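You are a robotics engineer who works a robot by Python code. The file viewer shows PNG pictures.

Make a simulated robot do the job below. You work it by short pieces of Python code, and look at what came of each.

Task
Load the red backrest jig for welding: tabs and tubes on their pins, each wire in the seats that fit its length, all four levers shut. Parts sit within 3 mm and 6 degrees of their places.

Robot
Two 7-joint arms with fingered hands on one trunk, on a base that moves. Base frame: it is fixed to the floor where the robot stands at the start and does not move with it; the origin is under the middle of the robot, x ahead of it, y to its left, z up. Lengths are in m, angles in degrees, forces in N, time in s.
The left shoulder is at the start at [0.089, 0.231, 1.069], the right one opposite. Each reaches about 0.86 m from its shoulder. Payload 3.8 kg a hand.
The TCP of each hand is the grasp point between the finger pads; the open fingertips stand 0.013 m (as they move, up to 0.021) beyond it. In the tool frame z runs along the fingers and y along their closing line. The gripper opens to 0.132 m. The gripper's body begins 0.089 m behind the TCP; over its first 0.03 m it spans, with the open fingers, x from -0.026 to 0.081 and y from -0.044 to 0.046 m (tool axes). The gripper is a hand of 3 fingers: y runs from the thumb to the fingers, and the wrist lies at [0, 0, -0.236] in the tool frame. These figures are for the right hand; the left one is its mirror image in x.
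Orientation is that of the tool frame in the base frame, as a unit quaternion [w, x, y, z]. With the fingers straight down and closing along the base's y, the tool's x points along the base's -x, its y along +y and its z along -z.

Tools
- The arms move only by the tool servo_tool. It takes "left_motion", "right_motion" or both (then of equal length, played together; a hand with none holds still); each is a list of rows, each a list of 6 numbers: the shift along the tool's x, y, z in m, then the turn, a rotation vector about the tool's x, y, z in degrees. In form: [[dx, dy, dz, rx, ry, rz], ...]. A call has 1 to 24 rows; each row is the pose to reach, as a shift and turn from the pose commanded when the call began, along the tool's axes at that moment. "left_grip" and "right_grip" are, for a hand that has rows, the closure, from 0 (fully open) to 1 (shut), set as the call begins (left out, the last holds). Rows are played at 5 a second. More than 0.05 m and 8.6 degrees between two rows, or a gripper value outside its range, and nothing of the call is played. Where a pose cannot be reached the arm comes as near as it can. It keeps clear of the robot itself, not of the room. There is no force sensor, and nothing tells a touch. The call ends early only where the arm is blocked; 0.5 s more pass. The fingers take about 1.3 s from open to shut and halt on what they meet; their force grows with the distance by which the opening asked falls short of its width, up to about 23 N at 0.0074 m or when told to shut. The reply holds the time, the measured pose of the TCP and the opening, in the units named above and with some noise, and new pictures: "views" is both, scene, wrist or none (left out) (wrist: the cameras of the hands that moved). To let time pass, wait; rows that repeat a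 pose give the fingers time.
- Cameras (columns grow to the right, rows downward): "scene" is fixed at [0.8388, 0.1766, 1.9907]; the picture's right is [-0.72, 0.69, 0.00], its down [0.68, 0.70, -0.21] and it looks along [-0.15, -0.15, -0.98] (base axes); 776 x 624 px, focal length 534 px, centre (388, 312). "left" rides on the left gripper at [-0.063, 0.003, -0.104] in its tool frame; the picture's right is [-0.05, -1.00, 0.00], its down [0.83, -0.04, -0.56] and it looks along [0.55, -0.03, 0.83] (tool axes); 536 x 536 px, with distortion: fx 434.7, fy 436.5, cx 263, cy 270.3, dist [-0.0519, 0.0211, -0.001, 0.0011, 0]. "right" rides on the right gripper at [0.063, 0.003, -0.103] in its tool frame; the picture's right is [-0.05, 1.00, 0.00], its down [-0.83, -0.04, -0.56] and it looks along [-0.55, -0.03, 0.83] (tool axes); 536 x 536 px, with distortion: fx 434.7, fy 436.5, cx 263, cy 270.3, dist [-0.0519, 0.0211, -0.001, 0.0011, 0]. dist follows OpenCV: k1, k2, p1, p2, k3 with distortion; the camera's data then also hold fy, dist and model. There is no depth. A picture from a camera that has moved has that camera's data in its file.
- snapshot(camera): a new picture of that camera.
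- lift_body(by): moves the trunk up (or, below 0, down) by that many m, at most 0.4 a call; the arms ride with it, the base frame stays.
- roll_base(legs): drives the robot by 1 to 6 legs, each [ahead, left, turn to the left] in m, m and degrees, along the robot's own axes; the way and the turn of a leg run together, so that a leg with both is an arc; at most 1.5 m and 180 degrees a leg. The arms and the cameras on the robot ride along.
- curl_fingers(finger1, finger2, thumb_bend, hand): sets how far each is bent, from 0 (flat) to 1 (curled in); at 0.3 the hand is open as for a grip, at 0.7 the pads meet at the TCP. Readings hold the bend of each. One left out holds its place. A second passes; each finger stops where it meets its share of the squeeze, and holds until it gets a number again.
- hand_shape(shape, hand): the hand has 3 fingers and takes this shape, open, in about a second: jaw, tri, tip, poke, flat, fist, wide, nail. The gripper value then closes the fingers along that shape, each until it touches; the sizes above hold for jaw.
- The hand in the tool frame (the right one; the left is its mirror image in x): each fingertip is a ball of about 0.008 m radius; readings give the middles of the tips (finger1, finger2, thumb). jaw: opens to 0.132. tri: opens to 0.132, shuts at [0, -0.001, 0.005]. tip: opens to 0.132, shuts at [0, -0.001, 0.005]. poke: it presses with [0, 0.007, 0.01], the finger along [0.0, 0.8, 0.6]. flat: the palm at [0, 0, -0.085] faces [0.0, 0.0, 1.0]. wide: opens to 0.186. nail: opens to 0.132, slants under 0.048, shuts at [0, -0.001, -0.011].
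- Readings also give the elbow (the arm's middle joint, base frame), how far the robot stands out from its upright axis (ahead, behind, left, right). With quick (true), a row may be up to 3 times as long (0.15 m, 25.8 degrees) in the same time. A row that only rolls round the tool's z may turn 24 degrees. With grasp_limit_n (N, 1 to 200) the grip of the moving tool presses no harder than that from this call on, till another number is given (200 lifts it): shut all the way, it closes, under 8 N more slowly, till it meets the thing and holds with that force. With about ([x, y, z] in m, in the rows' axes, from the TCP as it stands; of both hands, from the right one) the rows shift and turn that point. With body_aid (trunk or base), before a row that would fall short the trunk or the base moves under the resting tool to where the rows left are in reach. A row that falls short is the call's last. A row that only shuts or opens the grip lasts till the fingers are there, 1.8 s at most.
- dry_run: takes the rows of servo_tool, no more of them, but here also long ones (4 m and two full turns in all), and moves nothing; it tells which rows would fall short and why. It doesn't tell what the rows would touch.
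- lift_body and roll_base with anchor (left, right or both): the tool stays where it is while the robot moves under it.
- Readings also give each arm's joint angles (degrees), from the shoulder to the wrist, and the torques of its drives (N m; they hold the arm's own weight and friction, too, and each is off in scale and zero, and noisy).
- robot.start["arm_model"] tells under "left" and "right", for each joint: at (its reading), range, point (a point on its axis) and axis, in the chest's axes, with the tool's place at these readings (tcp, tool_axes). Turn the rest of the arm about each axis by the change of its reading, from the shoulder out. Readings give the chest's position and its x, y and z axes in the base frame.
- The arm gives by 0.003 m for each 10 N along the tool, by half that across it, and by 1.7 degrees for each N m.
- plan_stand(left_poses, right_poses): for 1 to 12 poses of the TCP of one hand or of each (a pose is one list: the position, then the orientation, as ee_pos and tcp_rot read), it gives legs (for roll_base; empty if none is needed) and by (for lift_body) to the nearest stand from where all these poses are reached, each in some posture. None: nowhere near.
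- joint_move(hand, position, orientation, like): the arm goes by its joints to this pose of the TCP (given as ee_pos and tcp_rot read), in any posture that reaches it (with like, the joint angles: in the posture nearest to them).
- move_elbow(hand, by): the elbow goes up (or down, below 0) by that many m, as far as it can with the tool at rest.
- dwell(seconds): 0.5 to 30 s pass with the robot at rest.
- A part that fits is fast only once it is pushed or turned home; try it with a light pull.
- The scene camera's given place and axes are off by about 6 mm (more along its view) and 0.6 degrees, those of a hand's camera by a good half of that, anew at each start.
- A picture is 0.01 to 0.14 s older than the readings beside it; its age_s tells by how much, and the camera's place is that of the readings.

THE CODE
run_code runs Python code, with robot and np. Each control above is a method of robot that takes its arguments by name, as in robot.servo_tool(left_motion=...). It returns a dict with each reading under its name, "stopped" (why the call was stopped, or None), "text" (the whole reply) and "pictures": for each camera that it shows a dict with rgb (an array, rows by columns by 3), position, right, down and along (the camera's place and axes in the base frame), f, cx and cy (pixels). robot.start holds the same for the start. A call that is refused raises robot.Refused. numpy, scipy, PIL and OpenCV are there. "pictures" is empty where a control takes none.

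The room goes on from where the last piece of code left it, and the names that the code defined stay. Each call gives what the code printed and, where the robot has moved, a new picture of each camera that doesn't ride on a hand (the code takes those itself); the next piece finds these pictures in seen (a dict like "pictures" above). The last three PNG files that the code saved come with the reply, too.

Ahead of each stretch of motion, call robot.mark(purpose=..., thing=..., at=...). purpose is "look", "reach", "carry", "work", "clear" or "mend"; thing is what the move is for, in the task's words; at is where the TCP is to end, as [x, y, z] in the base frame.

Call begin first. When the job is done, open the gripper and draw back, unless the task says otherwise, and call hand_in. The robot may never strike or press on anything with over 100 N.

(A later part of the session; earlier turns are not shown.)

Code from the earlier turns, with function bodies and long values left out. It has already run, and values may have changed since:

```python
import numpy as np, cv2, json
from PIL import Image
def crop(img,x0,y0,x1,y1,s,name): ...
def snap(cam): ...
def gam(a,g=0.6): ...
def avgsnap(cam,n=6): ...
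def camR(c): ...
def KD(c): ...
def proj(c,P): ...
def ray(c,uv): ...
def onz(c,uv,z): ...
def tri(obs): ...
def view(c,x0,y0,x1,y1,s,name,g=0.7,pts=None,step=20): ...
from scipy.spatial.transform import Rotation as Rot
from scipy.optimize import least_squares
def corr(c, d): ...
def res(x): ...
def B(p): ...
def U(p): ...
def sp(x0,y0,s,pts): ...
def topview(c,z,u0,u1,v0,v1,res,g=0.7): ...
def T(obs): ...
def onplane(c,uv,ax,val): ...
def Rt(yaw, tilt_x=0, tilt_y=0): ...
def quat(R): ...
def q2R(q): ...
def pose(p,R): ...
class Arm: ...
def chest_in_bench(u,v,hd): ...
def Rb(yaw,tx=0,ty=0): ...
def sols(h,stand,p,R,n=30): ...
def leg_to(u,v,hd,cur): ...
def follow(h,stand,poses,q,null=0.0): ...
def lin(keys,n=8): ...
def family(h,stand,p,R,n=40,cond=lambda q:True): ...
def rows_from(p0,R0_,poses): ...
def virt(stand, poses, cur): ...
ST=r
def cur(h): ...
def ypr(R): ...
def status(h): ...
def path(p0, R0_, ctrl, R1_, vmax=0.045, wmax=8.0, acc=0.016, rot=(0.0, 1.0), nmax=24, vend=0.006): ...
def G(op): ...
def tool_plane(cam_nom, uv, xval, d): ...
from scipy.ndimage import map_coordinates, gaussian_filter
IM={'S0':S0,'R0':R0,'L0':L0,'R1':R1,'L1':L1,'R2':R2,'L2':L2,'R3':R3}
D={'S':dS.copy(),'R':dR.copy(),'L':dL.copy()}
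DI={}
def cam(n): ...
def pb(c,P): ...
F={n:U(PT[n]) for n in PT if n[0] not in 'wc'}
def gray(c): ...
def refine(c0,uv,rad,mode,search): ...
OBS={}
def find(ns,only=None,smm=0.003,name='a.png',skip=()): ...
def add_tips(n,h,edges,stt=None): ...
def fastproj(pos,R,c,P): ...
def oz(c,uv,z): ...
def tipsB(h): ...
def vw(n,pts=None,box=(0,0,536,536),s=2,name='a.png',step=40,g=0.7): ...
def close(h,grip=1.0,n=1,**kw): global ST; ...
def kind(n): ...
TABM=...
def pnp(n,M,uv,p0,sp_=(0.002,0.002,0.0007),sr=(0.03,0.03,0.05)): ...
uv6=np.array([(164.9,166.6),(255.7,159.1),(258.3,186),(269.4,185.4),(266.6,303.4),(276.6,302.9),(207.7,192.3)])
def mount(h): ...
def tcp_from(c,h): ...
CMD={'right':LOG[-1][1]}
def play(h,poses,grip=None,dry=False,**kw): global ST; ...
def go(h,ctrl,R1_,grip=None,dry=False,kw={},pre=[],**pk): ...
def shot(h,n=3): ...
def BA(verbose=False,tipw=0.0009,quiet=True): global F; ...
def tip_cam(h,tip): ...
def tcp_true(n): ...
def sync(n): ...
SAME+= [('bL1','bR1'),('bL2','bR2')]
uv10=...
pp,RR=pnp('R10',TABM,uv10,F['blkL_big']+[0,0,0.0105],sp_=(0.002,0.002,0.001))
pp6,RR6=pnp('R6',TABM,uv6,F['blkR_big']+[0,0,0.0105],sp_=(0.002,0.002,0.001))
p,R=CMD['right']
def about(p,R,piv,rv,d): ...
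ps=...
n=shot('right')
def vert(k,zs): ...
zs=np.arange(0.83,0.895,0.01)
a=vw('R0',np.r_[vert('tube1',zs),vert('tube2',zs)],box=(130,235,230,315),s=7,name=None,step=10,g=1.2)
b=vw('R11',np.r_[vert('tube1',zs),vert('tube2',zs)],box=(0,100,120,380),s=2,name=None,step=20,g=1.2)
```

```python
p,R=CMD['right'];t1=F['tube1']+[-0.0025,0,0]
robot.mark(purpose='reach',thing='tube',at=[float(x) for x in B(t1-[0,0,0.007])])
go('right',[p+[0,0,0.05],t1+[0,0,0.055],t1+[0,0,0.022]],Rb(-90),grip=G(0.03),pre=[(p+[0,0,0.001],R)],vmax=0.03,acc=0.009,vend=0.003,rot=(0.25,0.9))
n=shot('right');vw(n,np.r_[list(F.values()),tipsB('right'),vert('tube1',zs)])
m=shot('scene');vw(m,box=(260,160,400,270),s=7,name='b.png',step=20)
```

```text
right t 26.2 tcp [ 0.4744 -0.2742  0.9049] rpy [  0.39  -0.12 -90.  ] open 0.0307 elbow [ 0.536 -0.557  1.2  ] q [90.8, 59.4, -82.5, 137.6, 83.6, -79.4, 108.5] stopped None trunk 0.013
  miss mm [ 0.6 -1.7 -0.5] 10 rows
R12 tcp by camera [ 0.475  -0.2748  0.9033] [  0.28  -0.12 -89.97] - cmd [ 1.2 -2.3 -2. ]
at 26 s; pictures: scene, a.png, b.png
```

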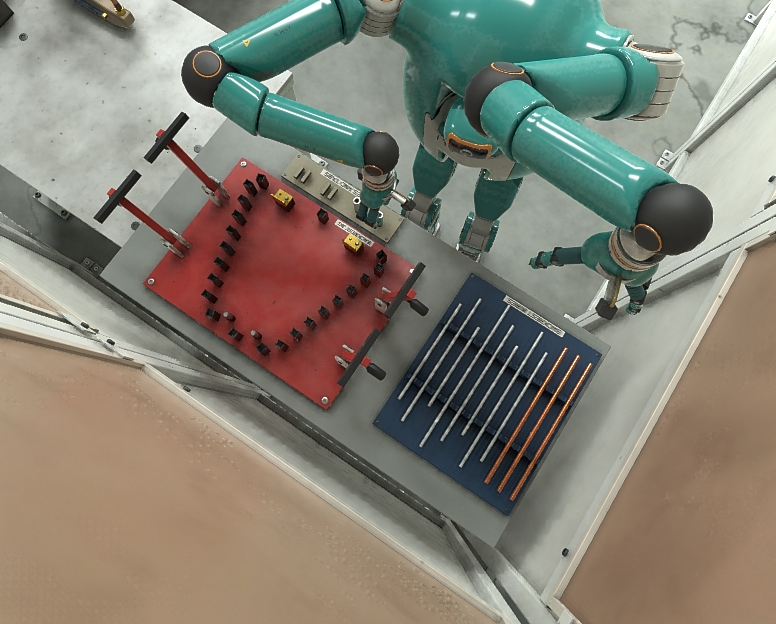

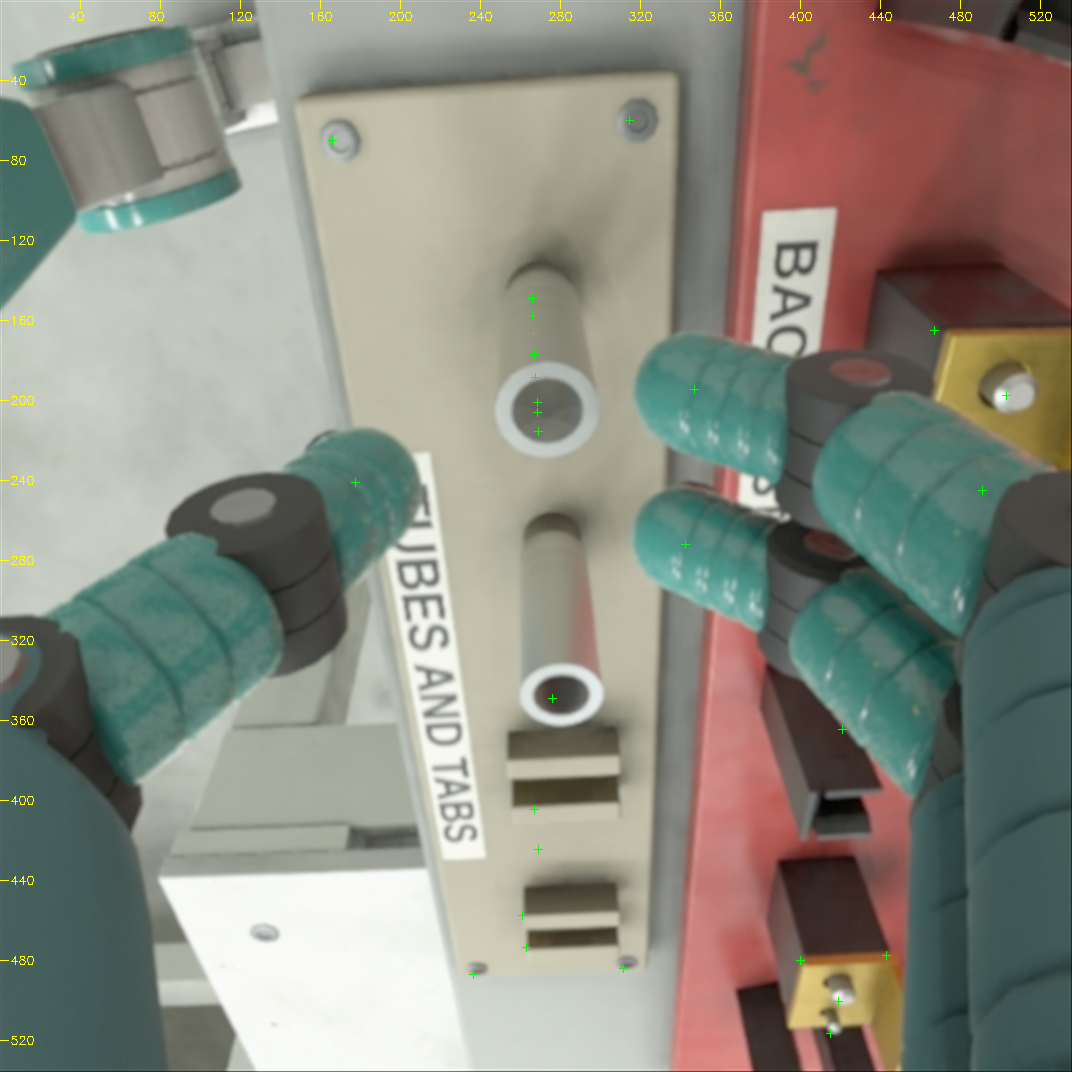

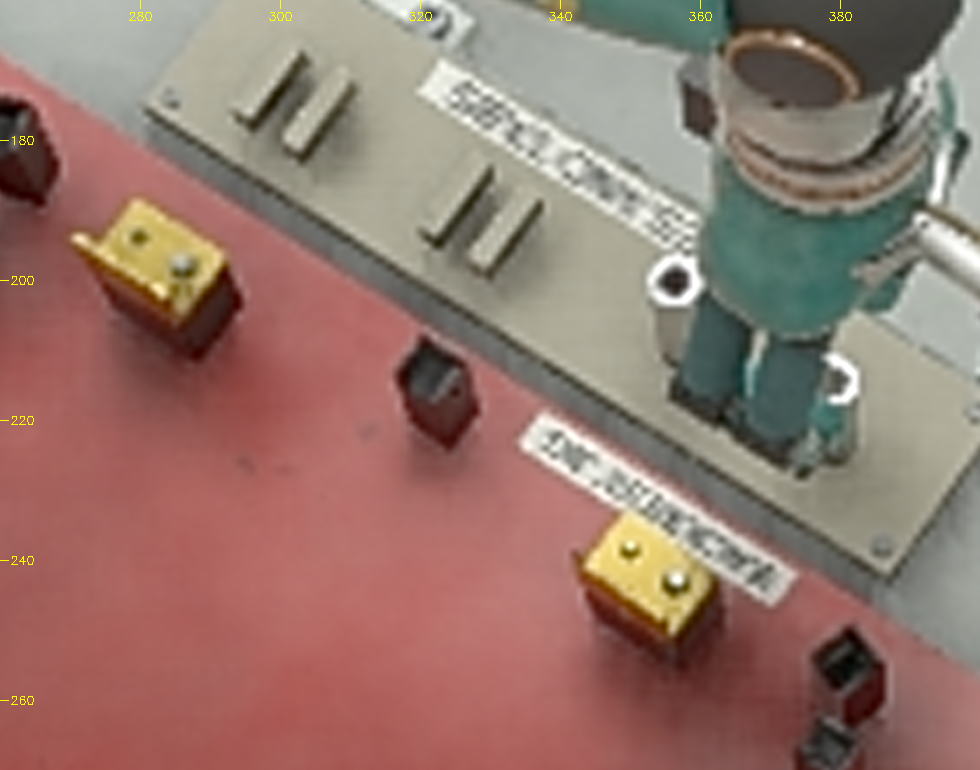

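```python
PRI=np.array([.0009]*3+[.0013]*3)
for k,v in dict(tray_nl=(170.3,70.2),tray_fl=(318.7,60.0),tube1=(273.5,204.8),tube2=(280.8,347),tray_nr=(238.5,484.3),tray_fr=(313.5,481),blkR_big=(420.7,497),blkR_sm=(416.5,514)).items(): OBS['R12',k]=np.array(v)
BA()
print(tcp_true('R12')[0],ypr(tcp_true('R12')[1]),CMD['right'][0])
for k in ['tube1','tube2','pinL','pinR','sp1','tray_fl','blkL_big']: print(k,F[k])
c=cam('R12')
def circ(p,r,n=24): a=np.linspace(0,2*np.pi,n,endpoint=False);return np.array(p)+np.c_[r*np.cos(a),r*np.sin(a),0*a]
vw('R12',np.r_[circ(F['tube1'],0.008),circ(F['tube1'],0.0055,12),circ(F['tube2'],0.008),circ(F['tube2']-[0,0,0.044],0.008,12),circ(F['tube1']-[0,0,0.044],0.008,12)],box=(220,115,330,375),s=4.5,step=20,g=1.2)
```

```text
cost 49.8 n 114 rad 0.0083 tips [-0.1, 0.1, 0.2, 0.0, -0.0, 0.3]
[[ 3.2 -3.9 10.3 -1.8  7.6 -1.8  3.1  3.   2.4  2.5  2.5  1.9]
 [-0.9  1.7  3.7 -1.6  2.8  7.7  0.4  0.5  1.3  1.3  1.7  1.8]
 [-0.8  1.3 -5.8 -1.9  0.8 -1.8  2.   2.   1.9  3.8  3.4  2.9]]
R10 rms 0.25 [ 1.1 -0.9  1.1 -0.4  0.1  0.2] []
R12 rms 0.19 [-1.2  0.3 -1.2 -1.  -0.3  0.2] []
[ 0.4738 -0.2744  0.9045] [  0.2686  -0.1761 -89.9957] [ 0.4738 -0.2724  0.9054]
tube1 [ 0.4766 -0.2724  0.8834]
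tube2 [ 0.4767 -0.3326  0.8834]
pinL [ 0.8399 -0.3466  0.8787]
pinR [ 0.8401 -0.4182  0.8787]
sp1 [ 0.7592 -0.3626  0.832 ]
tray_fl [ 0.4966 -0.2401  0.8291]
blkL_big [ 0.5546 -0.2785  0.8739]
at 26 s; pictures: a.png
```

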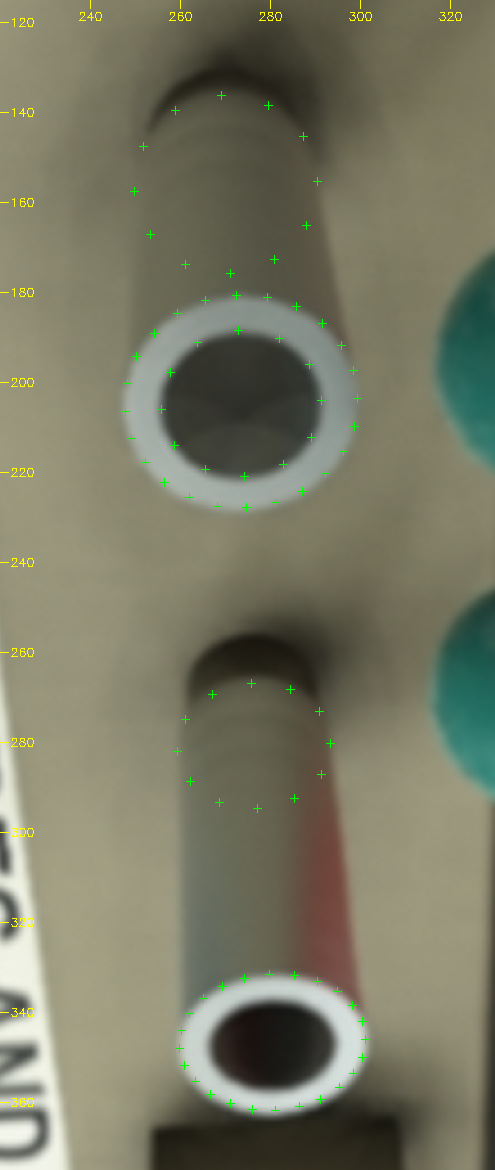

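```python
sync('R12')
g1=F['tube1']+[-0.0025,0,-0.0075]
go('right',[g1+[0,0,0.014],g1],Rb(-90),vmax=0.01,acc=0.005,vend=0.003)
close('right')
n=shot('right');vw(n,np.r_[circ(F['tube1'],0.008,12),circ(F['tube1']-[0,0,0.045],0.008,12),tipsB('right')],box=(150,110,390,350),s=4,step=20)
```

```text
right t 27.6 tcp [ 0.4746 -0.2707  0.8775] rpy [  0.04   0.32 -90.  ] open 0.0307 elbow [ 0.539 -0.556  1.182] q [87.5, 57.6, -84.5, 136.0, 78.7, -77.9, 108.5] stopped None trunk 0.013
  miss mm [0.5 1.7 1.6] 5 rows
right t 29.1 tcp [ 0.4748 -0.2707  0.8776] rpy [  0.04   0.32 -90.  ] open 0.0064 elbow [ 0.539 -0.556  1.182] q [87.6, 57.7, -84.5, 136.0, 78.7, -77.9, 108.5] stopped None trunk 0.013
 tips [[0.0118, 0.0054, 0.0039], [-0.0118, 0.013, 0.0045], [-0.0002, -0.0102, 0.0036]]
R13 tcp by camera [ 0.4739 -0.2709  0.8776] [ -0.     0.31 -89.92] - cmd [-0.2  1.6  1.6]
at 29 s; pictures: scene, a.png
```

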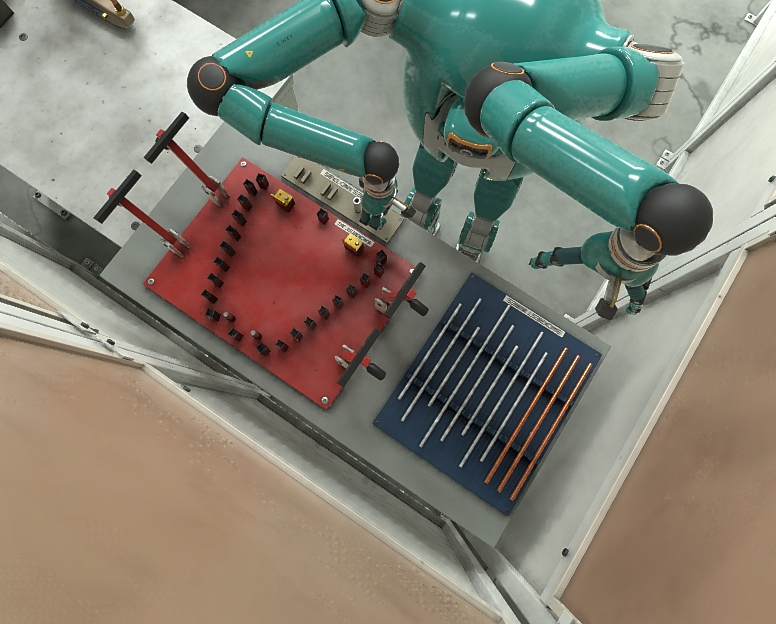

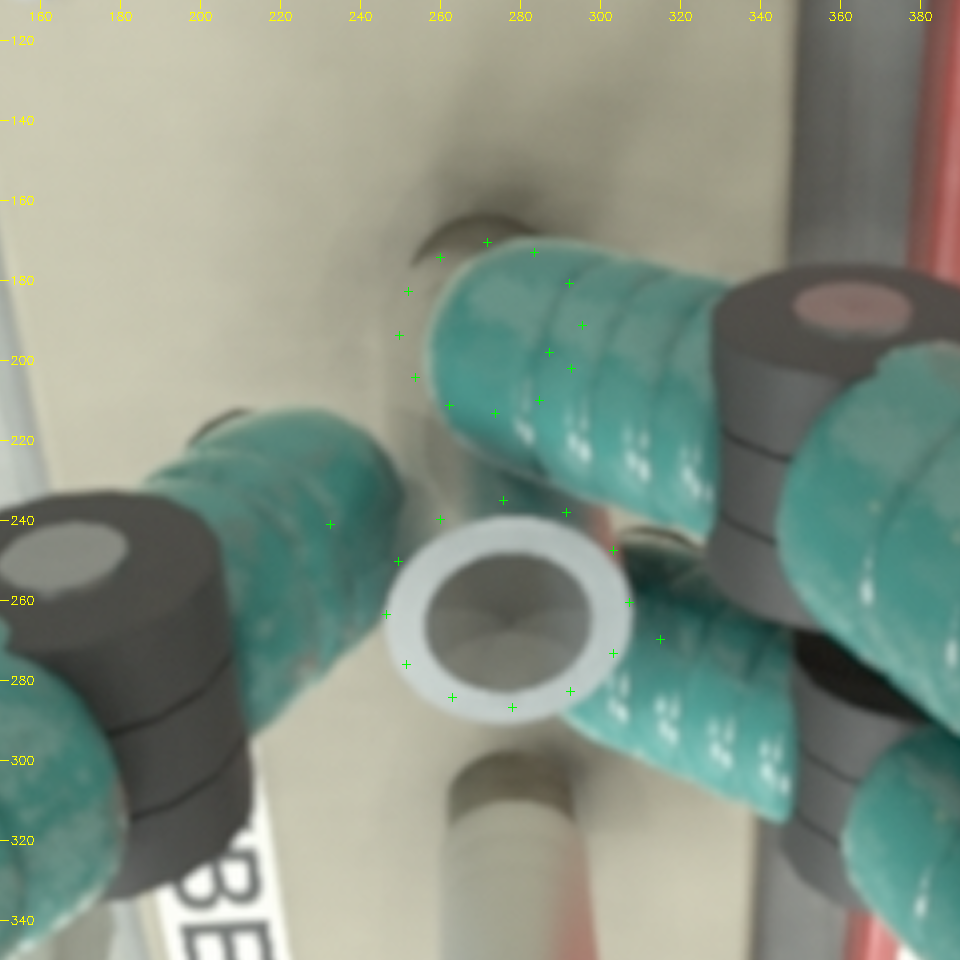

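```python
p,R=CMD['right'];off=np.array([-0.0025,0.0008,0])
h=np.array([F['pinL'][0],F['pinL'][1],0.9255])+off
robot.mark(purpose='carry',thing='tube',at=[float(x) for x in B(h-[0,0,0.033])])
pre=[(p+[0,0,z],R) for z in (0.003,0.010,0.020,0.032)]
ps=path(p+[0,0,0.032],R,[p+[0,0,0.078],(p+h)/2*[1,1,0]+[0,0,0.965],h+[0,0,0.035],h],R,vmax=0.04,acc=0.012,vend=0.003)
print(len(ps),play('right',pre+ps,dry=True))
def path2(p0,R0_,ctrl,R1_,v0,**k): pass
play('right',pre+ps[1:])
n=shot('right');vw(n,np.r_[list(F.values()),vert('pinL',zs)])
vw(n,np.r_[circ(F['pinL'],0.0048,12),tipsB('right')],box=(180,100,360,320),s=5,step=20,name='b.png',g=1.0);print(ST['right_fingertips'])
```

```text
15 every row is in reach
right fingertips at the last pose, as now bent (base frame): [[0.896, -0.143, 0.922], [0.908, -0.164, 0.921], [0.882, -0.158, 0.923]]
right t 33.2 tcp [ 0.8366 -0.3445  0.9264] rpy [  0.04   0.32 -90.  ] open 0.0044 elbow [ 0.561 -0.465  1.183] q [93.4, 41.7, -79.0, 41.3, 96.2, -85.1, 29.1] stopped None trunk 0.013
  miss mm [-0.8  1.3  0.9] 18 rows
R14 tcp by camera [ 0.8357 -0.3442  0.9266] [ -0.04   0.29 -90.09] - cmd [-1.7  1.6  1.1]
[[0.0116, 0.0016, 0.0035], [-0.0118, 0.013, 0.0045], [0.0003, -0.0085, 0.0025]]
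at 33 s; pictures: scene, a.png, b.png
```

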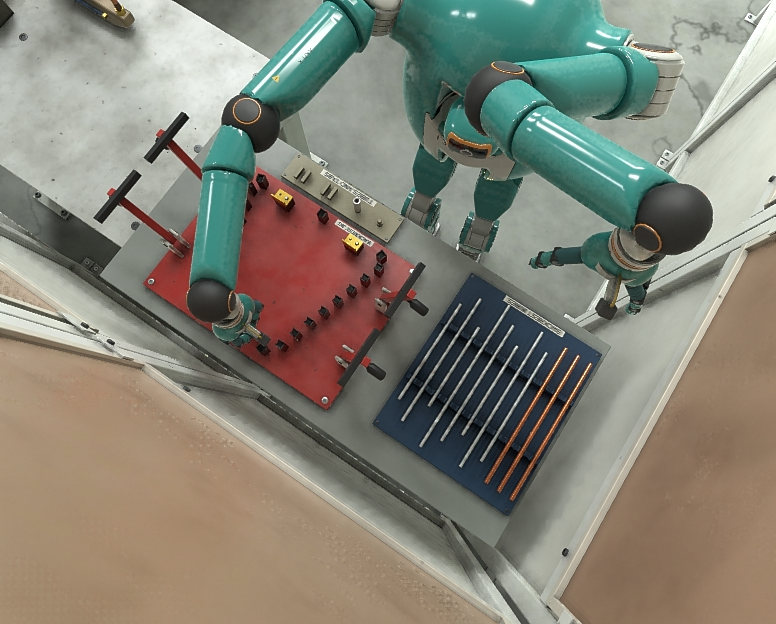

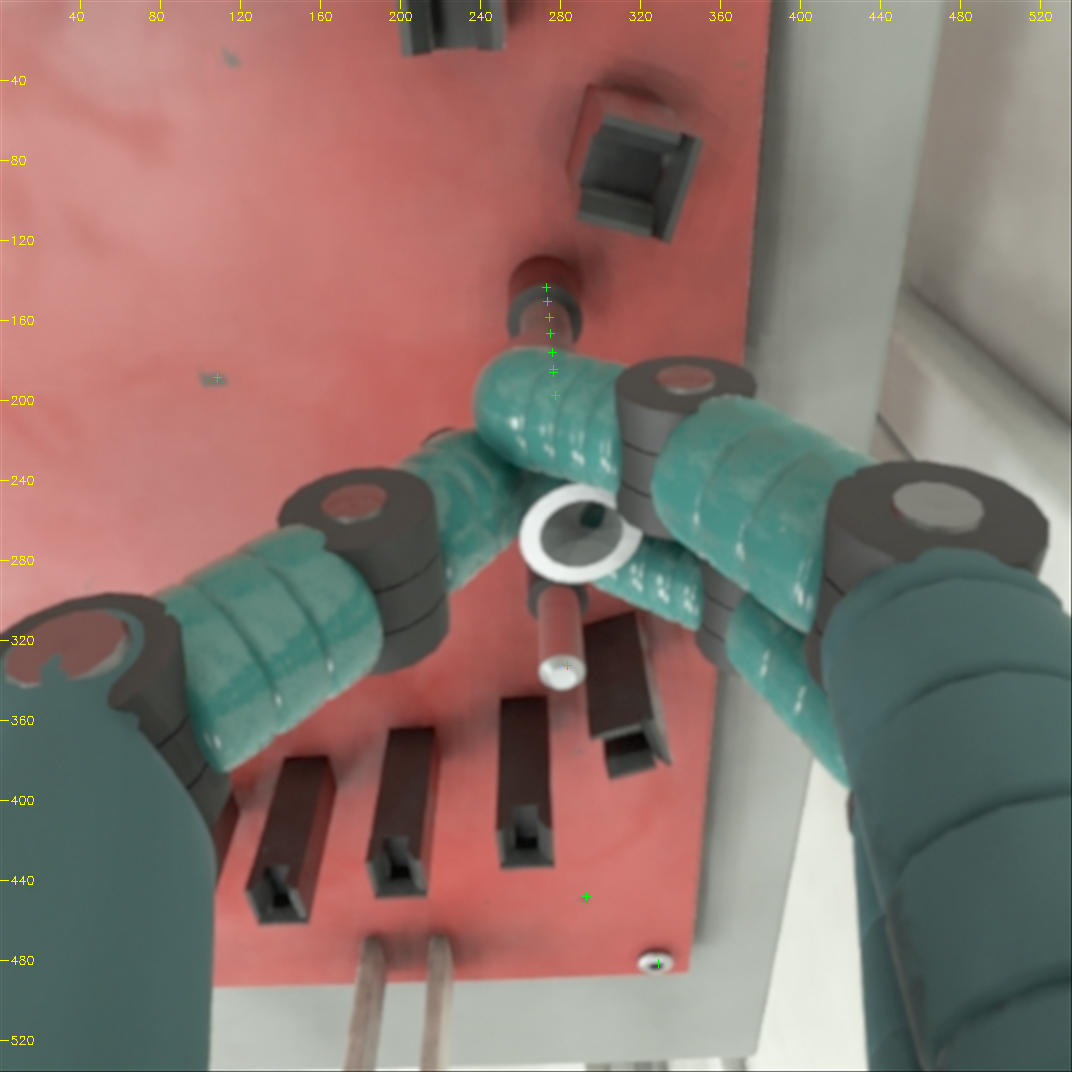

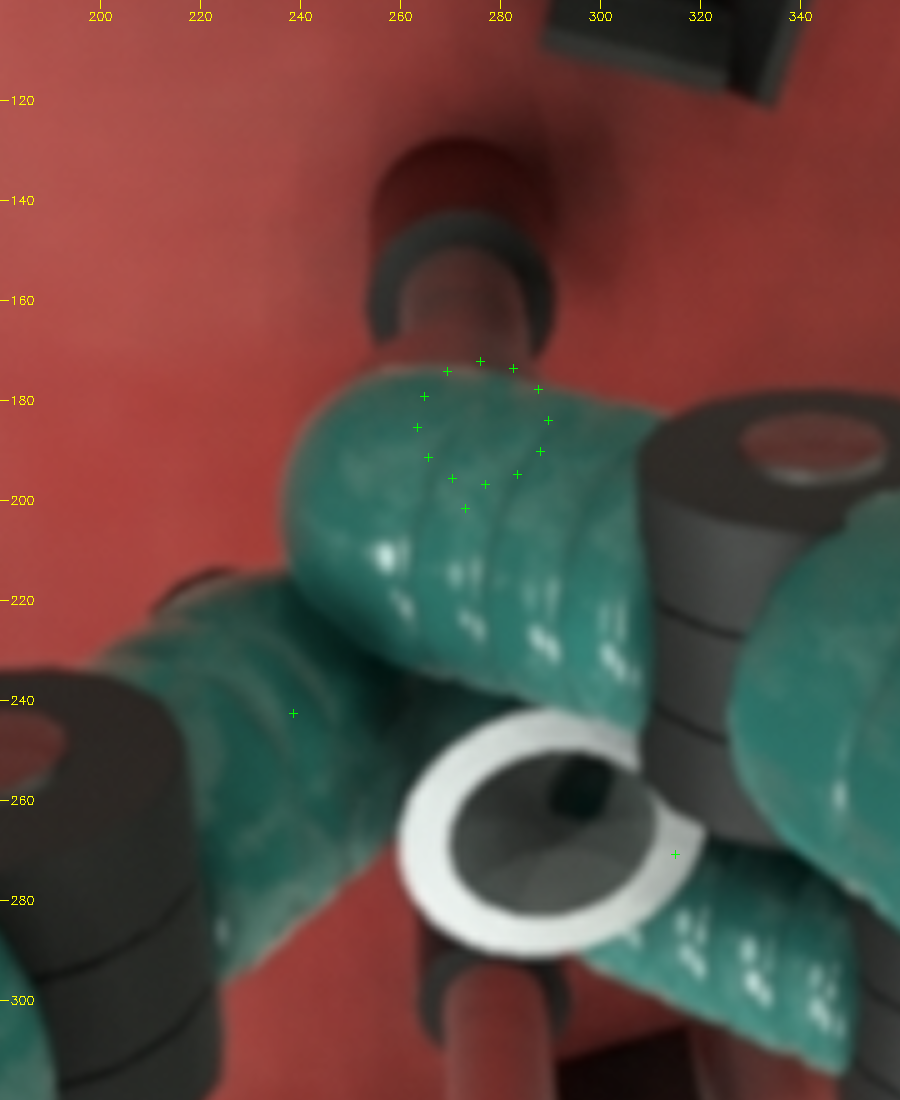

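```python
OBS['R14','pinR']=np.array([280.8,335.3]);OBS['R14','sp1']=np.array([106.8,189.8]);OBS['R14','jig_fr']=np.array([328,481.5]);OBS['R14','sp2']=np.array([293,448.5])
BA()
def ring_pts(x,r,a):
    R=Rot.from_rotvec([x[3],x[4],0]).as_matrix();return x[:3]+np.c_[r*np.cos(a),r*np.sin(a),0*a]@R.T
def fit_ring(n,x0,skip=lambda uv:False,name=None):
    c=cam(n);g=gaussian_filter(gray(IM[n]),0.6);x=np.array(x0,float);a=np.linspace(0,2*np.pi,60,endpoint=False)
    for it,w in enumerate([4,2.5,1.5,1.5]):
        E=[];cen=pb(c,x[:3])[0]
        for r,sg in ((0.008,-1),(0.0055,1)):
            uv=pb(c,ring_pts(x,r,a));t=np.roll(uv,-1,0)-np.roll(uv,1,0);nn=np.c_[t[:,1],-t[:,0]];nn/=np.linalg.norm(nn,axis=1,keepdims=True);nn*=np.sign(((uv-cen)*nn).sum(1))[:,None]
            for i in range(len(a)):
                if skip(uv[i]): continue
                s_=np.arange(-w-.5,w+.51,0.1);q=uv[i]+s_[:,None]*nn[i];pr=map_coordinates(g,[q[:,1],q[:,0]],order=3,prefilter=False);d=np.gradient(pr,0.1)*sg;j=np.argmax(d)
                if 2<j<len(d)-3 and d[j]>5: E.append((r,a[i],q[j],nn[i]))
        rr=np.array([e[0] for e in E]);aa=np.array([e[1] for e in E]);Q=np.array([e[2] for e in E]);N=np.array([e[3] for e in E])
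        def f(y): return np.r_[((pb(c,ring_pts(y,rr+y[5]*np.where(rr>0.007,1,-1),aa))-Q)*N).sum(1),y[5]/0.001]
        s_=least_squares(f,np.r_[x[:5],0],loss='soft_l1',f_scale=0.3,x_scale=[.001]*3+[.01,.01,.001]);x=s_.x[:5]
    ax=Rot.from_rotvec([x[3],x[4],0]).apply([0,0,1]);print(n,'top',x[:3],'tilt',np.degrees(x[3:5]).round(1),'bottom',x[:3]-0.045*ax,'rms',s_.fun.std().round(2),len(E),'dr',s_.x[5].round(5))
    return x,ax
fit_ring('R12',np.r_[F['tube1'],0,0]);fit_ring('R12',np.r_[F['tube2'],0,0])
c=cam('R13');fit_ring('R13',np.r_[oz(c,(277.3,265),0.8834),0,0])
c=cam('R14');x,ax=fit_ring('R14',np.r_[oz(c,(290.5,266.5),0.9325),0.1,0.15],skip=lambda uv: uv[0]>303 and uv[1]<266)
a=np.linspace(0,2*np.pi,24,endpoint=False)
vw('R14',np.r_[ring_pts(x,0.008,a),ring_pts(np.r_[x[:3]-0.045*ax,x[3:]],0.008,a)],box=(200,120,340,310),s=6,step=20,name='b.png',g=0.6)
print(F['pinL'],F['pinR'],tcp_true('R14')[0])
m=shot('scene');vw(m,np.r_[ring_pts(x,0.008,a[::6]),ring_pts(np.r_[x[:3]-0.045*ax,x[3:]],0.008,a[::6])],box=(205,290,285,360),s=10,name='c.png',step=20)
```

```text
cost 52.6 n 118 rad 0.0083 tips [-0.1, 0.0, 0.2, 0.0, -0.0, 0.3]
[[ 3.4 -5.1 10.6 -2.7  7.3 -1.1  3.   2.9  2.2  2.4  2.4  1.7]
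 [-0.9  1.6  3.5 -2.6  2.7  8.7  0.4  0.5  1.2  1.2  1.5  1.6]
 [-0.7  1.2 -6.1 -1.8  0.7 -1.5  2.   2.   1.9  3.8  3.4  2.9]]
R0 rms 0.3 [-0.4  0.6  0.8  1.2  1.1 -0.9] [('jig_fr', [0.5, -1.4])]
R12 rms 0.18 [-1.1  0.5 -1.1 -0.7 -0.3  0.3] []
R14 rms 0.16 [ 0.4 -0.5 -0.  -0.5  0.   0.4] []
R12 top [ 0.4766 -0.2727  0.8834] tilt [-0.5 -0.1] bottom [ 0.4766 -0.2731  0.8384] rms 0.14 118 dr 2e-05
R12 top [ 0.4767 -0.3338  0.8827] tilt [-0.4 -0.2] bottom [ 0.4768 -0.3341  0.8377] rms 0.13 120 dr 0.00014
R13 top [ 0.4766 -0.2727  0.885 ] tilt [1.  1.8] bottom [ 0.4751 -0.2719  0.84  ] rms 0.14 120 dr 4e-05
R14 top [ 0.8422 -0.3463  0.9338] tilt [4.6 5.6] bottom [ 0.8379 -0.3427  0.8891] rms 0.3 99 dr 8e-05
[ 0.8394 -0.3466  0.8799] [ 0.8393 -0.4183  0.88  ] [ 0.8361 -0.3439  0.9264]
at 33 s; pictures: b.png, c.png
```

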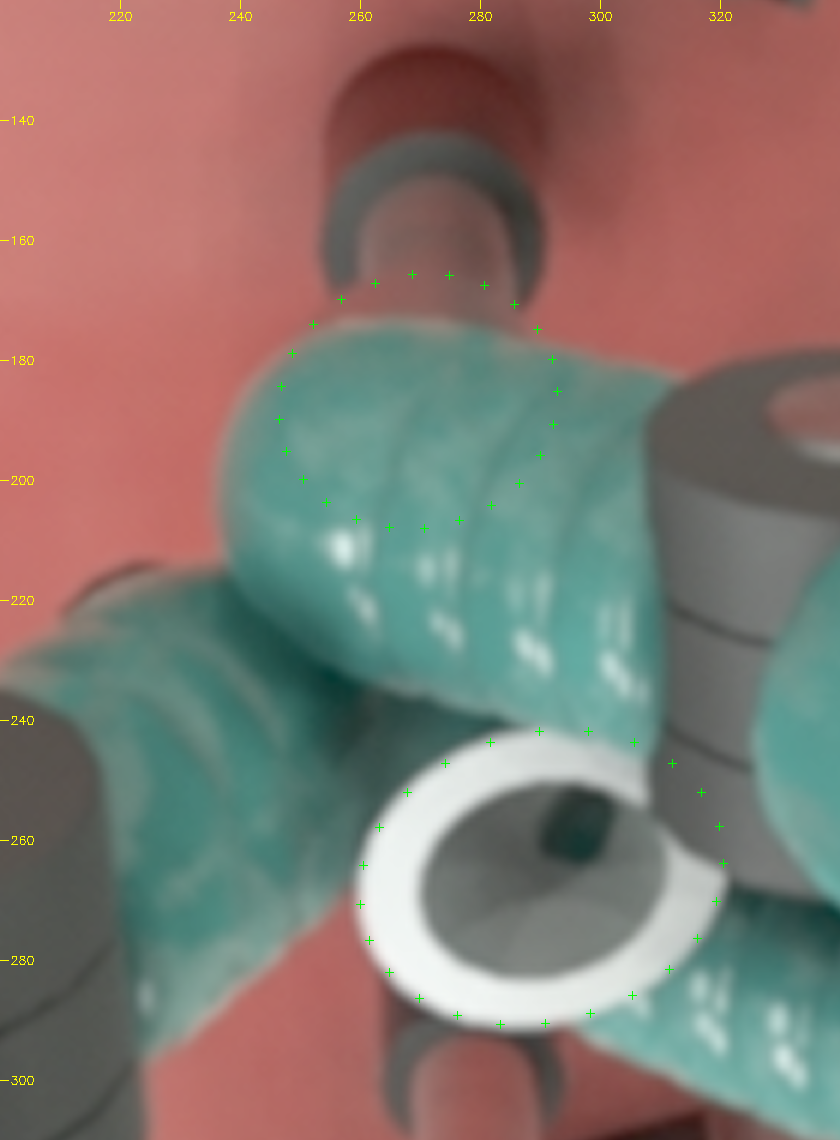

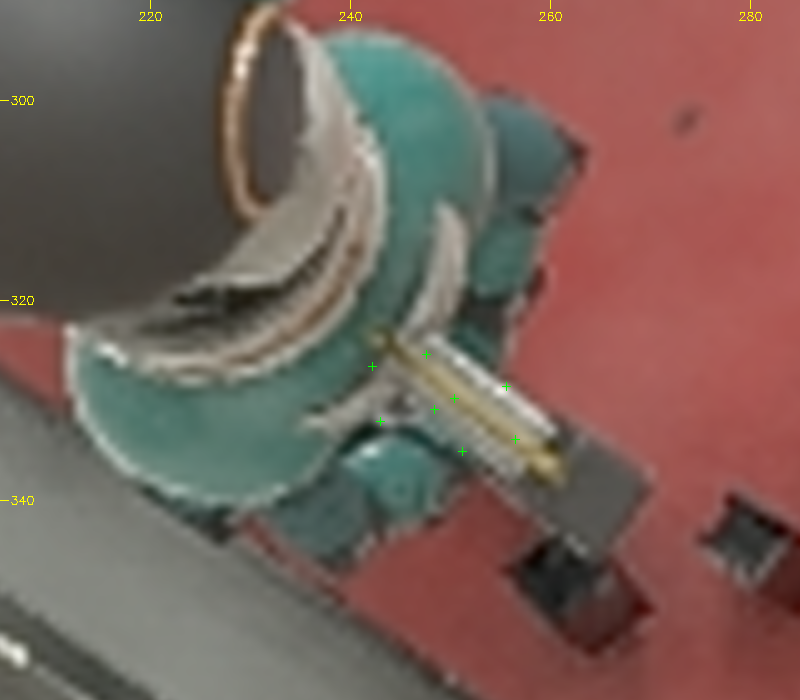

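```python
c=cam('R14');print('pedestal',[oz(c,(272.5,160),z) for z in (0.853,0.855,0.857)], oz(c,[(254.2,161.5),(290.8,159)],0.855))
sync('R14');p,R=CMD['right'];bot=x[:3]-0.045*ax
pin=np.array([0.8392,-0.3467,0.8855])
ps=[about(p,R,bot,-np.degrees([x[3],x[4],0])*f,(pin-bot)*f) for f in (0.2,0.55,0.87,1)]
play('right',ps)
n=shot('right')
def loc(n,obs,pri=PRI):
    # place one picture from known marks only
    c0=corr(IM[n],D[n[0]]);ks=list(obs);P=np.array([F[k] for k in ks]);uv=np.array([obs[k] for k in ks])
    f=lambda y: np.r_[((pb(corr(c0,y),P)-uv)/0.5).ravel(),y/pri]
    s_=least_squares(f,np.zeros(6),x_scale=0.001,loss='soft_l1',f_scale=2);DI[n]=s_.x;print('loc',n,(s_.x*1000).round(1),dict(zip(ks,(f(s_.x)[:-6]*0.5).reshape(-1,2).round(1).tolist())))
find([n],only=['pinR','sp1','jig_fr','sp2'],name='c.png')
vw(n,np.r_[list(F.values()),vert('pinL',zs)]);print(ST['right_fingertips'])
```

```text
pedestal [array([ 0.8395, -0.3459,  0.853 ]), array([ 0.8395, -0.3452,  0.855 ]), array([ 0.8395, -0.3445,  0.857 ])] [[ 0.832  -0.3453  0.855 ]
 [ 0.8471 -0.3452  0.855 ]]
right t 34.4 tcp [ 0.8353 -0.3457  0.9221] rpy [  5.74  -4.22 -90.1 ] open 0.0045 elbow [ 0.558 -0.484  1.19 ] q [93.5, 45.7, -81.5, 53.9, 90.4, -81.2, 38.5] stopped None trunk 0.013
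  miss mm [ 1.4 -0.8 -0.3] 4 rows
R15 tcp by camera [ 0.8342 -0.3456  0.9221] [  5.61  -4.22 -90.15] - cmd [ 0.3 -0.7 -0.3]
[[0.0116, 0.0016, 0.0035], [-0.0118, 0.013, 0.0045], [0.0003, -0.0085, 0.0025]]
at 34 s; pictures: scene, c.png, a.png
```

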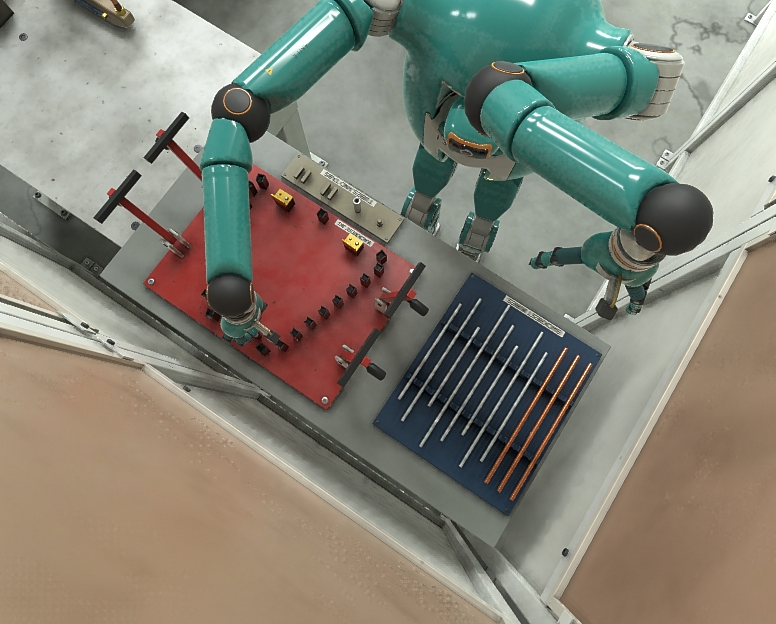

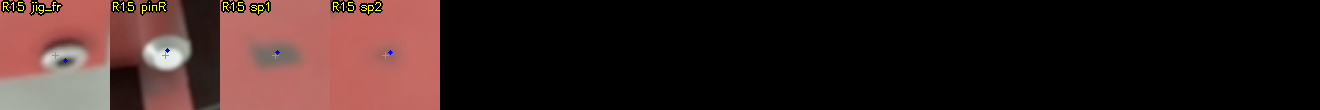

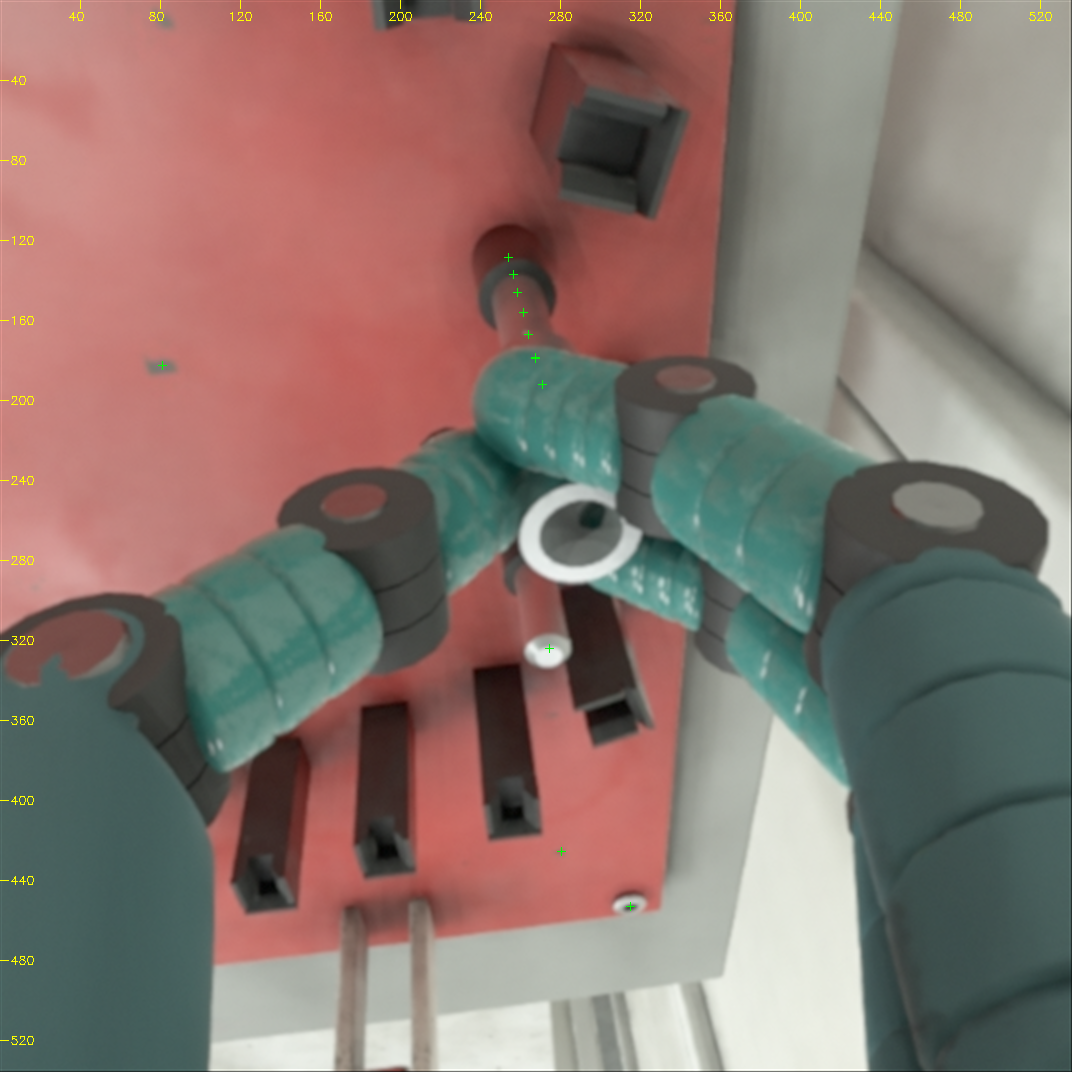

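```python
OBS['R15','jig_fr']=np.array([314.8,452.3]);OBS['R15','pinR']=np.array([273.8,324.8])
BA()
c=cam('R15');x,ax=fit_ring('R15',np.r_[oz(c,(290.3,266.5),0.930),0,0],skip=lambda uv: uv[0]>303 and uv[1]<266)
print(F['pinL'],F['pinR'],F['sp1'],tcp_true('R15')[0])
def axis_pts(k,zr): return np.concatenate([circ([F[k][0],F[k][1],z],r,12) for z,r in zr])
vw('R15',np.r_[axis_pts('pinL',[(0.8325,0.0075),(0.8525,0.0075)]),ring_pts(np.r_[x[:3]-0.045*ax,x[3:]],0.008,a)],box=(220,100,310,200),s=9,step=20,name='b.png',g=0.6)
vw('R14',np.r_[axis_pts('pinR',[(0.8325,0.0075),(0.8525,0.0075),(0.880,0.0048)])],box=(245,270,315,355),s=9,step=20,name='a.png',g=0.6)
```

```text
cost 55.0 n 122 rad 0.0083 tips [-0.1, 0.0, 0.1, 0.0, 0.0, 0.3]
[[ 3.2 -5.1 10.7 -2.7  7.5 -0.9  2.9  2.9  2.1  2.4  2.4  1.6]
 [-0.9  1.6  3.3 -2.8  2.8  8.9  0.4  0.5  1.2  1.1  1.5  1.6]
 [-0.7  1.2 -6.2 -1.8  0.7 -1.4  2.   2.   1.8  3.8  3.4  2.8]]
R0 rms 0.32 [-0.4  0.6  0.9  1.2  1.1 -0.9] [('jig_fr', [0.6, -1.5])]
R14 rms 0.19 [ 0.3 -0.3  0.1 -0.3 -0.2  0.3] []
R15 rms 0.24 [ 0.2 -0.2 -0.3 -0.5  0.3  0.2] []
R15 top [ 0.8397 -0.3469  0.9306] tilt [-0.   0.1] bottom [ 0.8396 -0.347   0.8856] rms 0.25 98 dr 8e-05
[ 0.8392 -0.3466  0.8802] [ 0.8392 -0.4183  0.8802] [ 0.7588 -0.3626  0.833 ] [ 0.8344 -0.3454  0.9222]
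at 34 s; pictures: b.png, a.png
```

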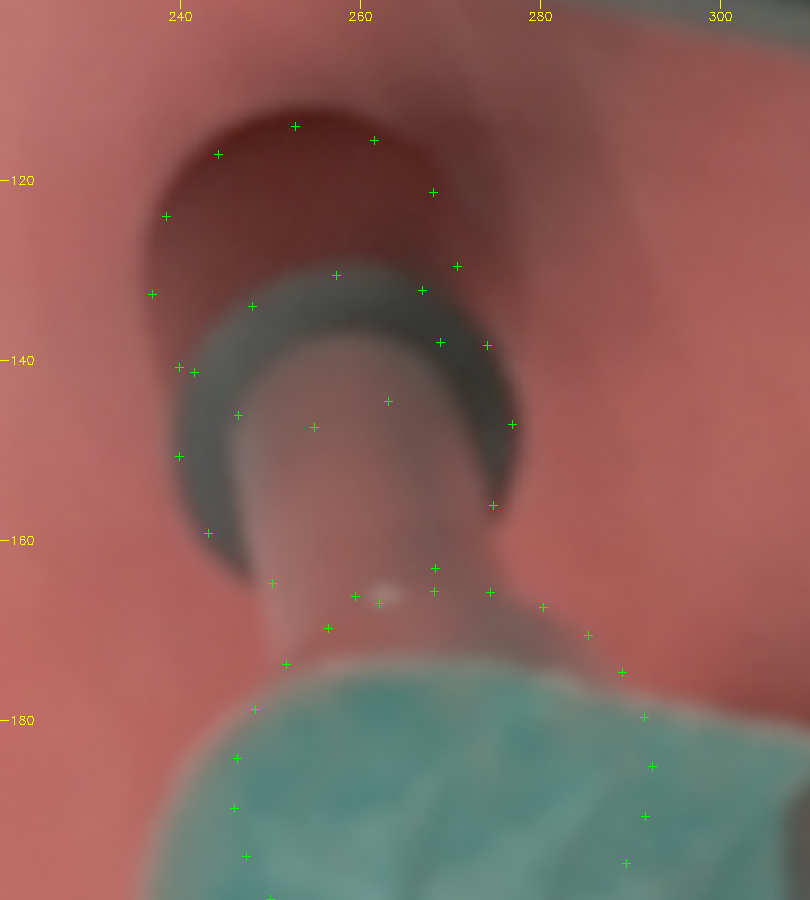

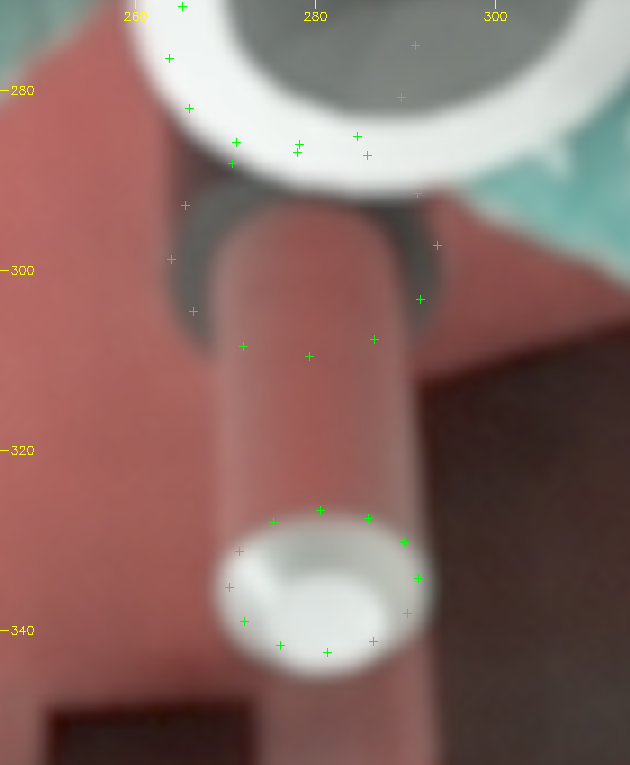

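```python
p,R=CMD['right'];d=np.array([-0.0004,0.0005,0])
play('right',[(p+d+[0,0,-z],R) for z in (0.002,0.005,0.009,0.015,0.022,0.028,0.0315)])
n=shot('right');find([n],only=['pinR','sp1','sp2'],name='c.png')
loc(n,{k:OBS[n,k] for k in ['pinR','sp1','sp2'] if (n,k) in OBS})
c=cam(n);x,ax=fit_ring(n,np.r_[oz(c,(290.3,266.5),0.899),0,0],skip=lambda uv: uv[0]>303 and uv[1]<266)
vw(n,np.r_[list(F.values())]);print(ST['right_fingertips'])
```

```text
right t 36.2 tcp [ 0.8344 -0.3454  0.8916] rpy [  5.51  -4.11 -90.09] open 0.0059 elbow [ 0.56  -0.484  1.173] q [90.7, 44.2, -81.4, 52.7, 89.1, -78.5, 38.5] stopped None trunk 0.013
  miss mm [ 1.  -1.   0.7] 7 rows
R16 tcp by camera [ 0.8332 -0.346   0.8899] [  5.64  -4.14 -90.09] - cmd [-0.3 -1.7 -1. ]
loc R16 [ 0.8 -0.7 -1.4 -0.6  0.7 -2.6] {'pinR': [0.4, -1.9], 'sp1': [-0.7, 0.6], 'sp2': [0.6, 0.6]}
R16 top [ 0.8393 -0.3461  0.8997] tilt [ 0.1 -0.3] bottom [ 0.8395 -0.346   0.8547] rms 0.19 100 dr 8e-05
[[0.0113, 0.0021, 0.0036], [-0.0118, 0.013, 0.0045], [0.0003, -0.0085, 0.0025]]
at 36 s; pictures: scene, c.png, a.png
```

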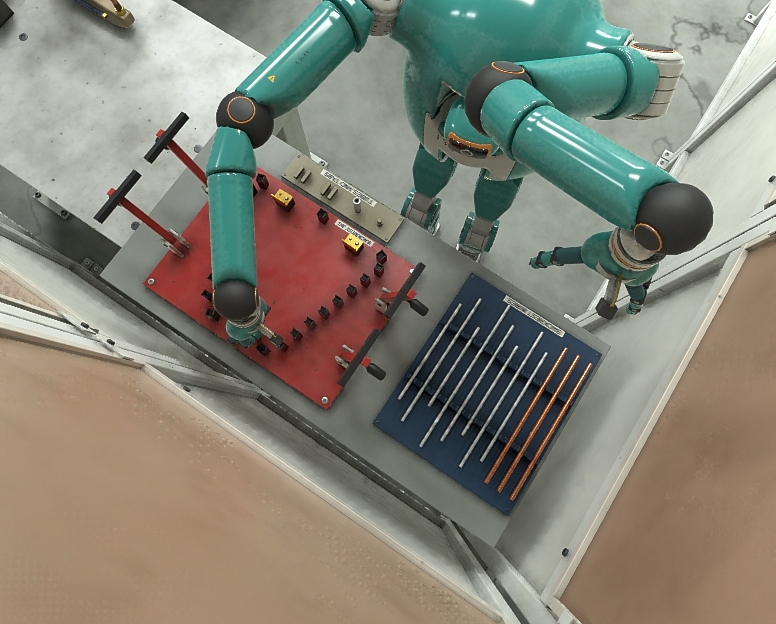

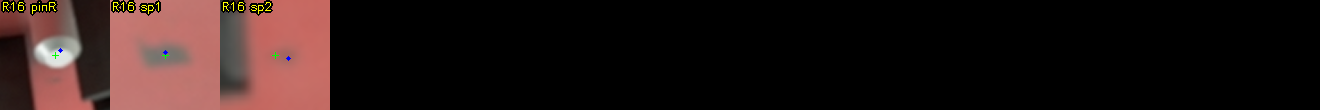

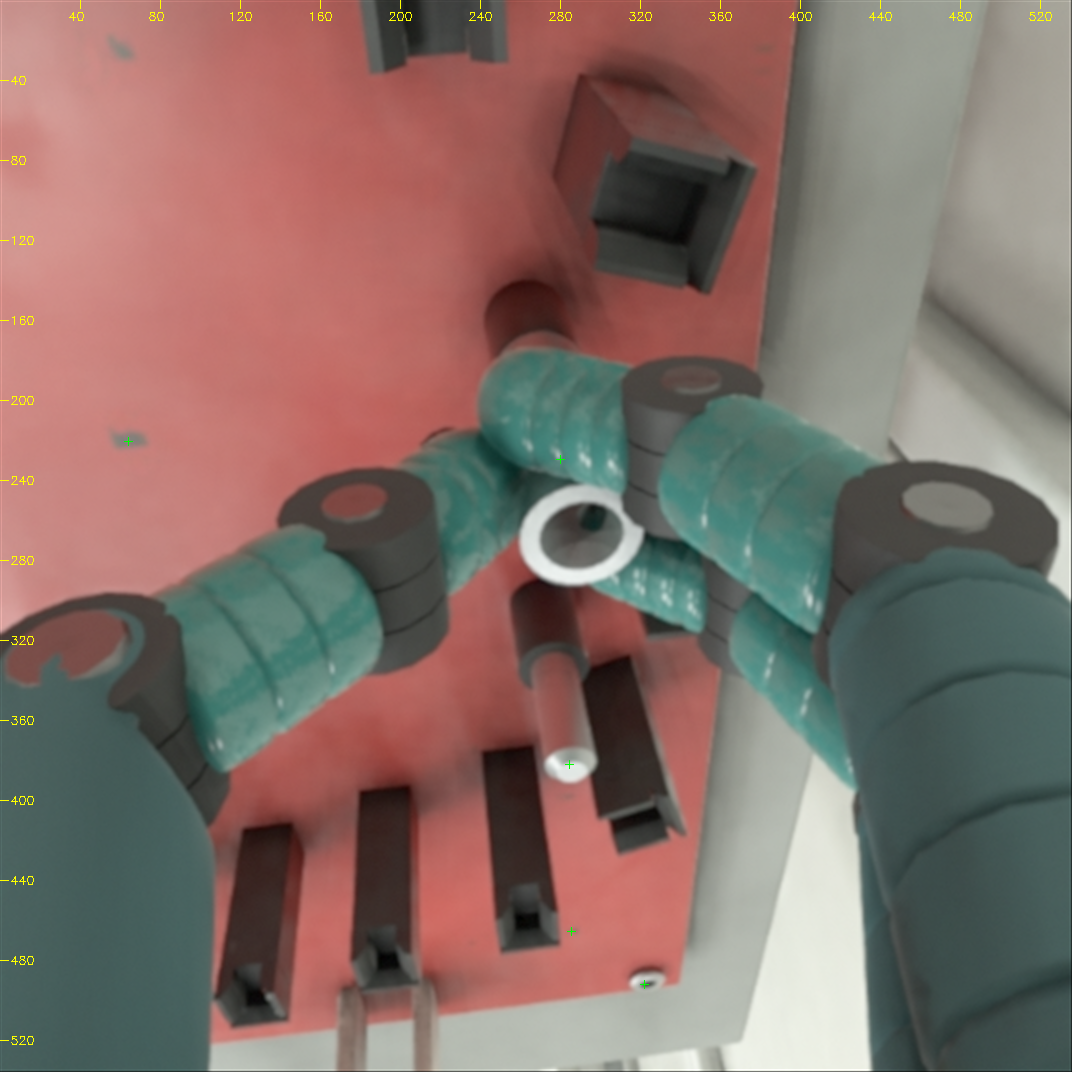

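```python
p,R=CMD['right'];t2=F['tube2']+[-0.0025,0,0]
robot.mark(purpose='reach',thing='second tube',at=[float(x) for x in B(t2-[0,0,0.007])])
args=([p+[0,0,0.06],(p+t2)/2*[1,1,0]+[0,0,0.96],t2+[0,0,0.06],t2+[0,0,0.022]],Rb(-90));pk=dict(pre=[(p,R),(p+[0,0,0.001],R)],vmax=0.042,acc=0.012,vend=0.003,rot=(0.15,0.8))
print(go('right',*args,dry=True,**pk))
go('right',*args,grip=G(0.03),**pk)
n=shot('right');vw(n,np.r_[list(F.values()),tipsB('right')])
find([n],only=['tube2','tray_nr','tray_fr','blkR_big','blkR_sm'],name='c.png')
m=shot('scene');vw(m,box=(205,290,295,365),s=10,name='b.png',step=20)
```

```text
16 rows
every row is in reach
right fingertips at the last pose, as now bent (base frame): [[0.536, -0.211, 0.902], [0.552, -0.232, 0.9], [0.529, -0.224, 0.903]]
right t 40.6 tcp [ 0.4765 -0.3333  0.9056] rpy [ -0.03  -0.32 -90.32] open 0.0305 elbow [ 0.497 -0.624  1.214] q [87.5, 72.1, -82.5, 142.3, 83.5, -77.4, 100.4] stopped None trunk 0.013
  miss mm [ 2.4 -0.9 -0.3] 16 rows
R17 tcp by camera [ 0.4756 -0.333   0.9068] [ -0.09  -0.43 -90.14] - cmd [ 1.4 -0.6  0.9]
at 41 s; pictures: scene, a.png, c.png, b.png
```

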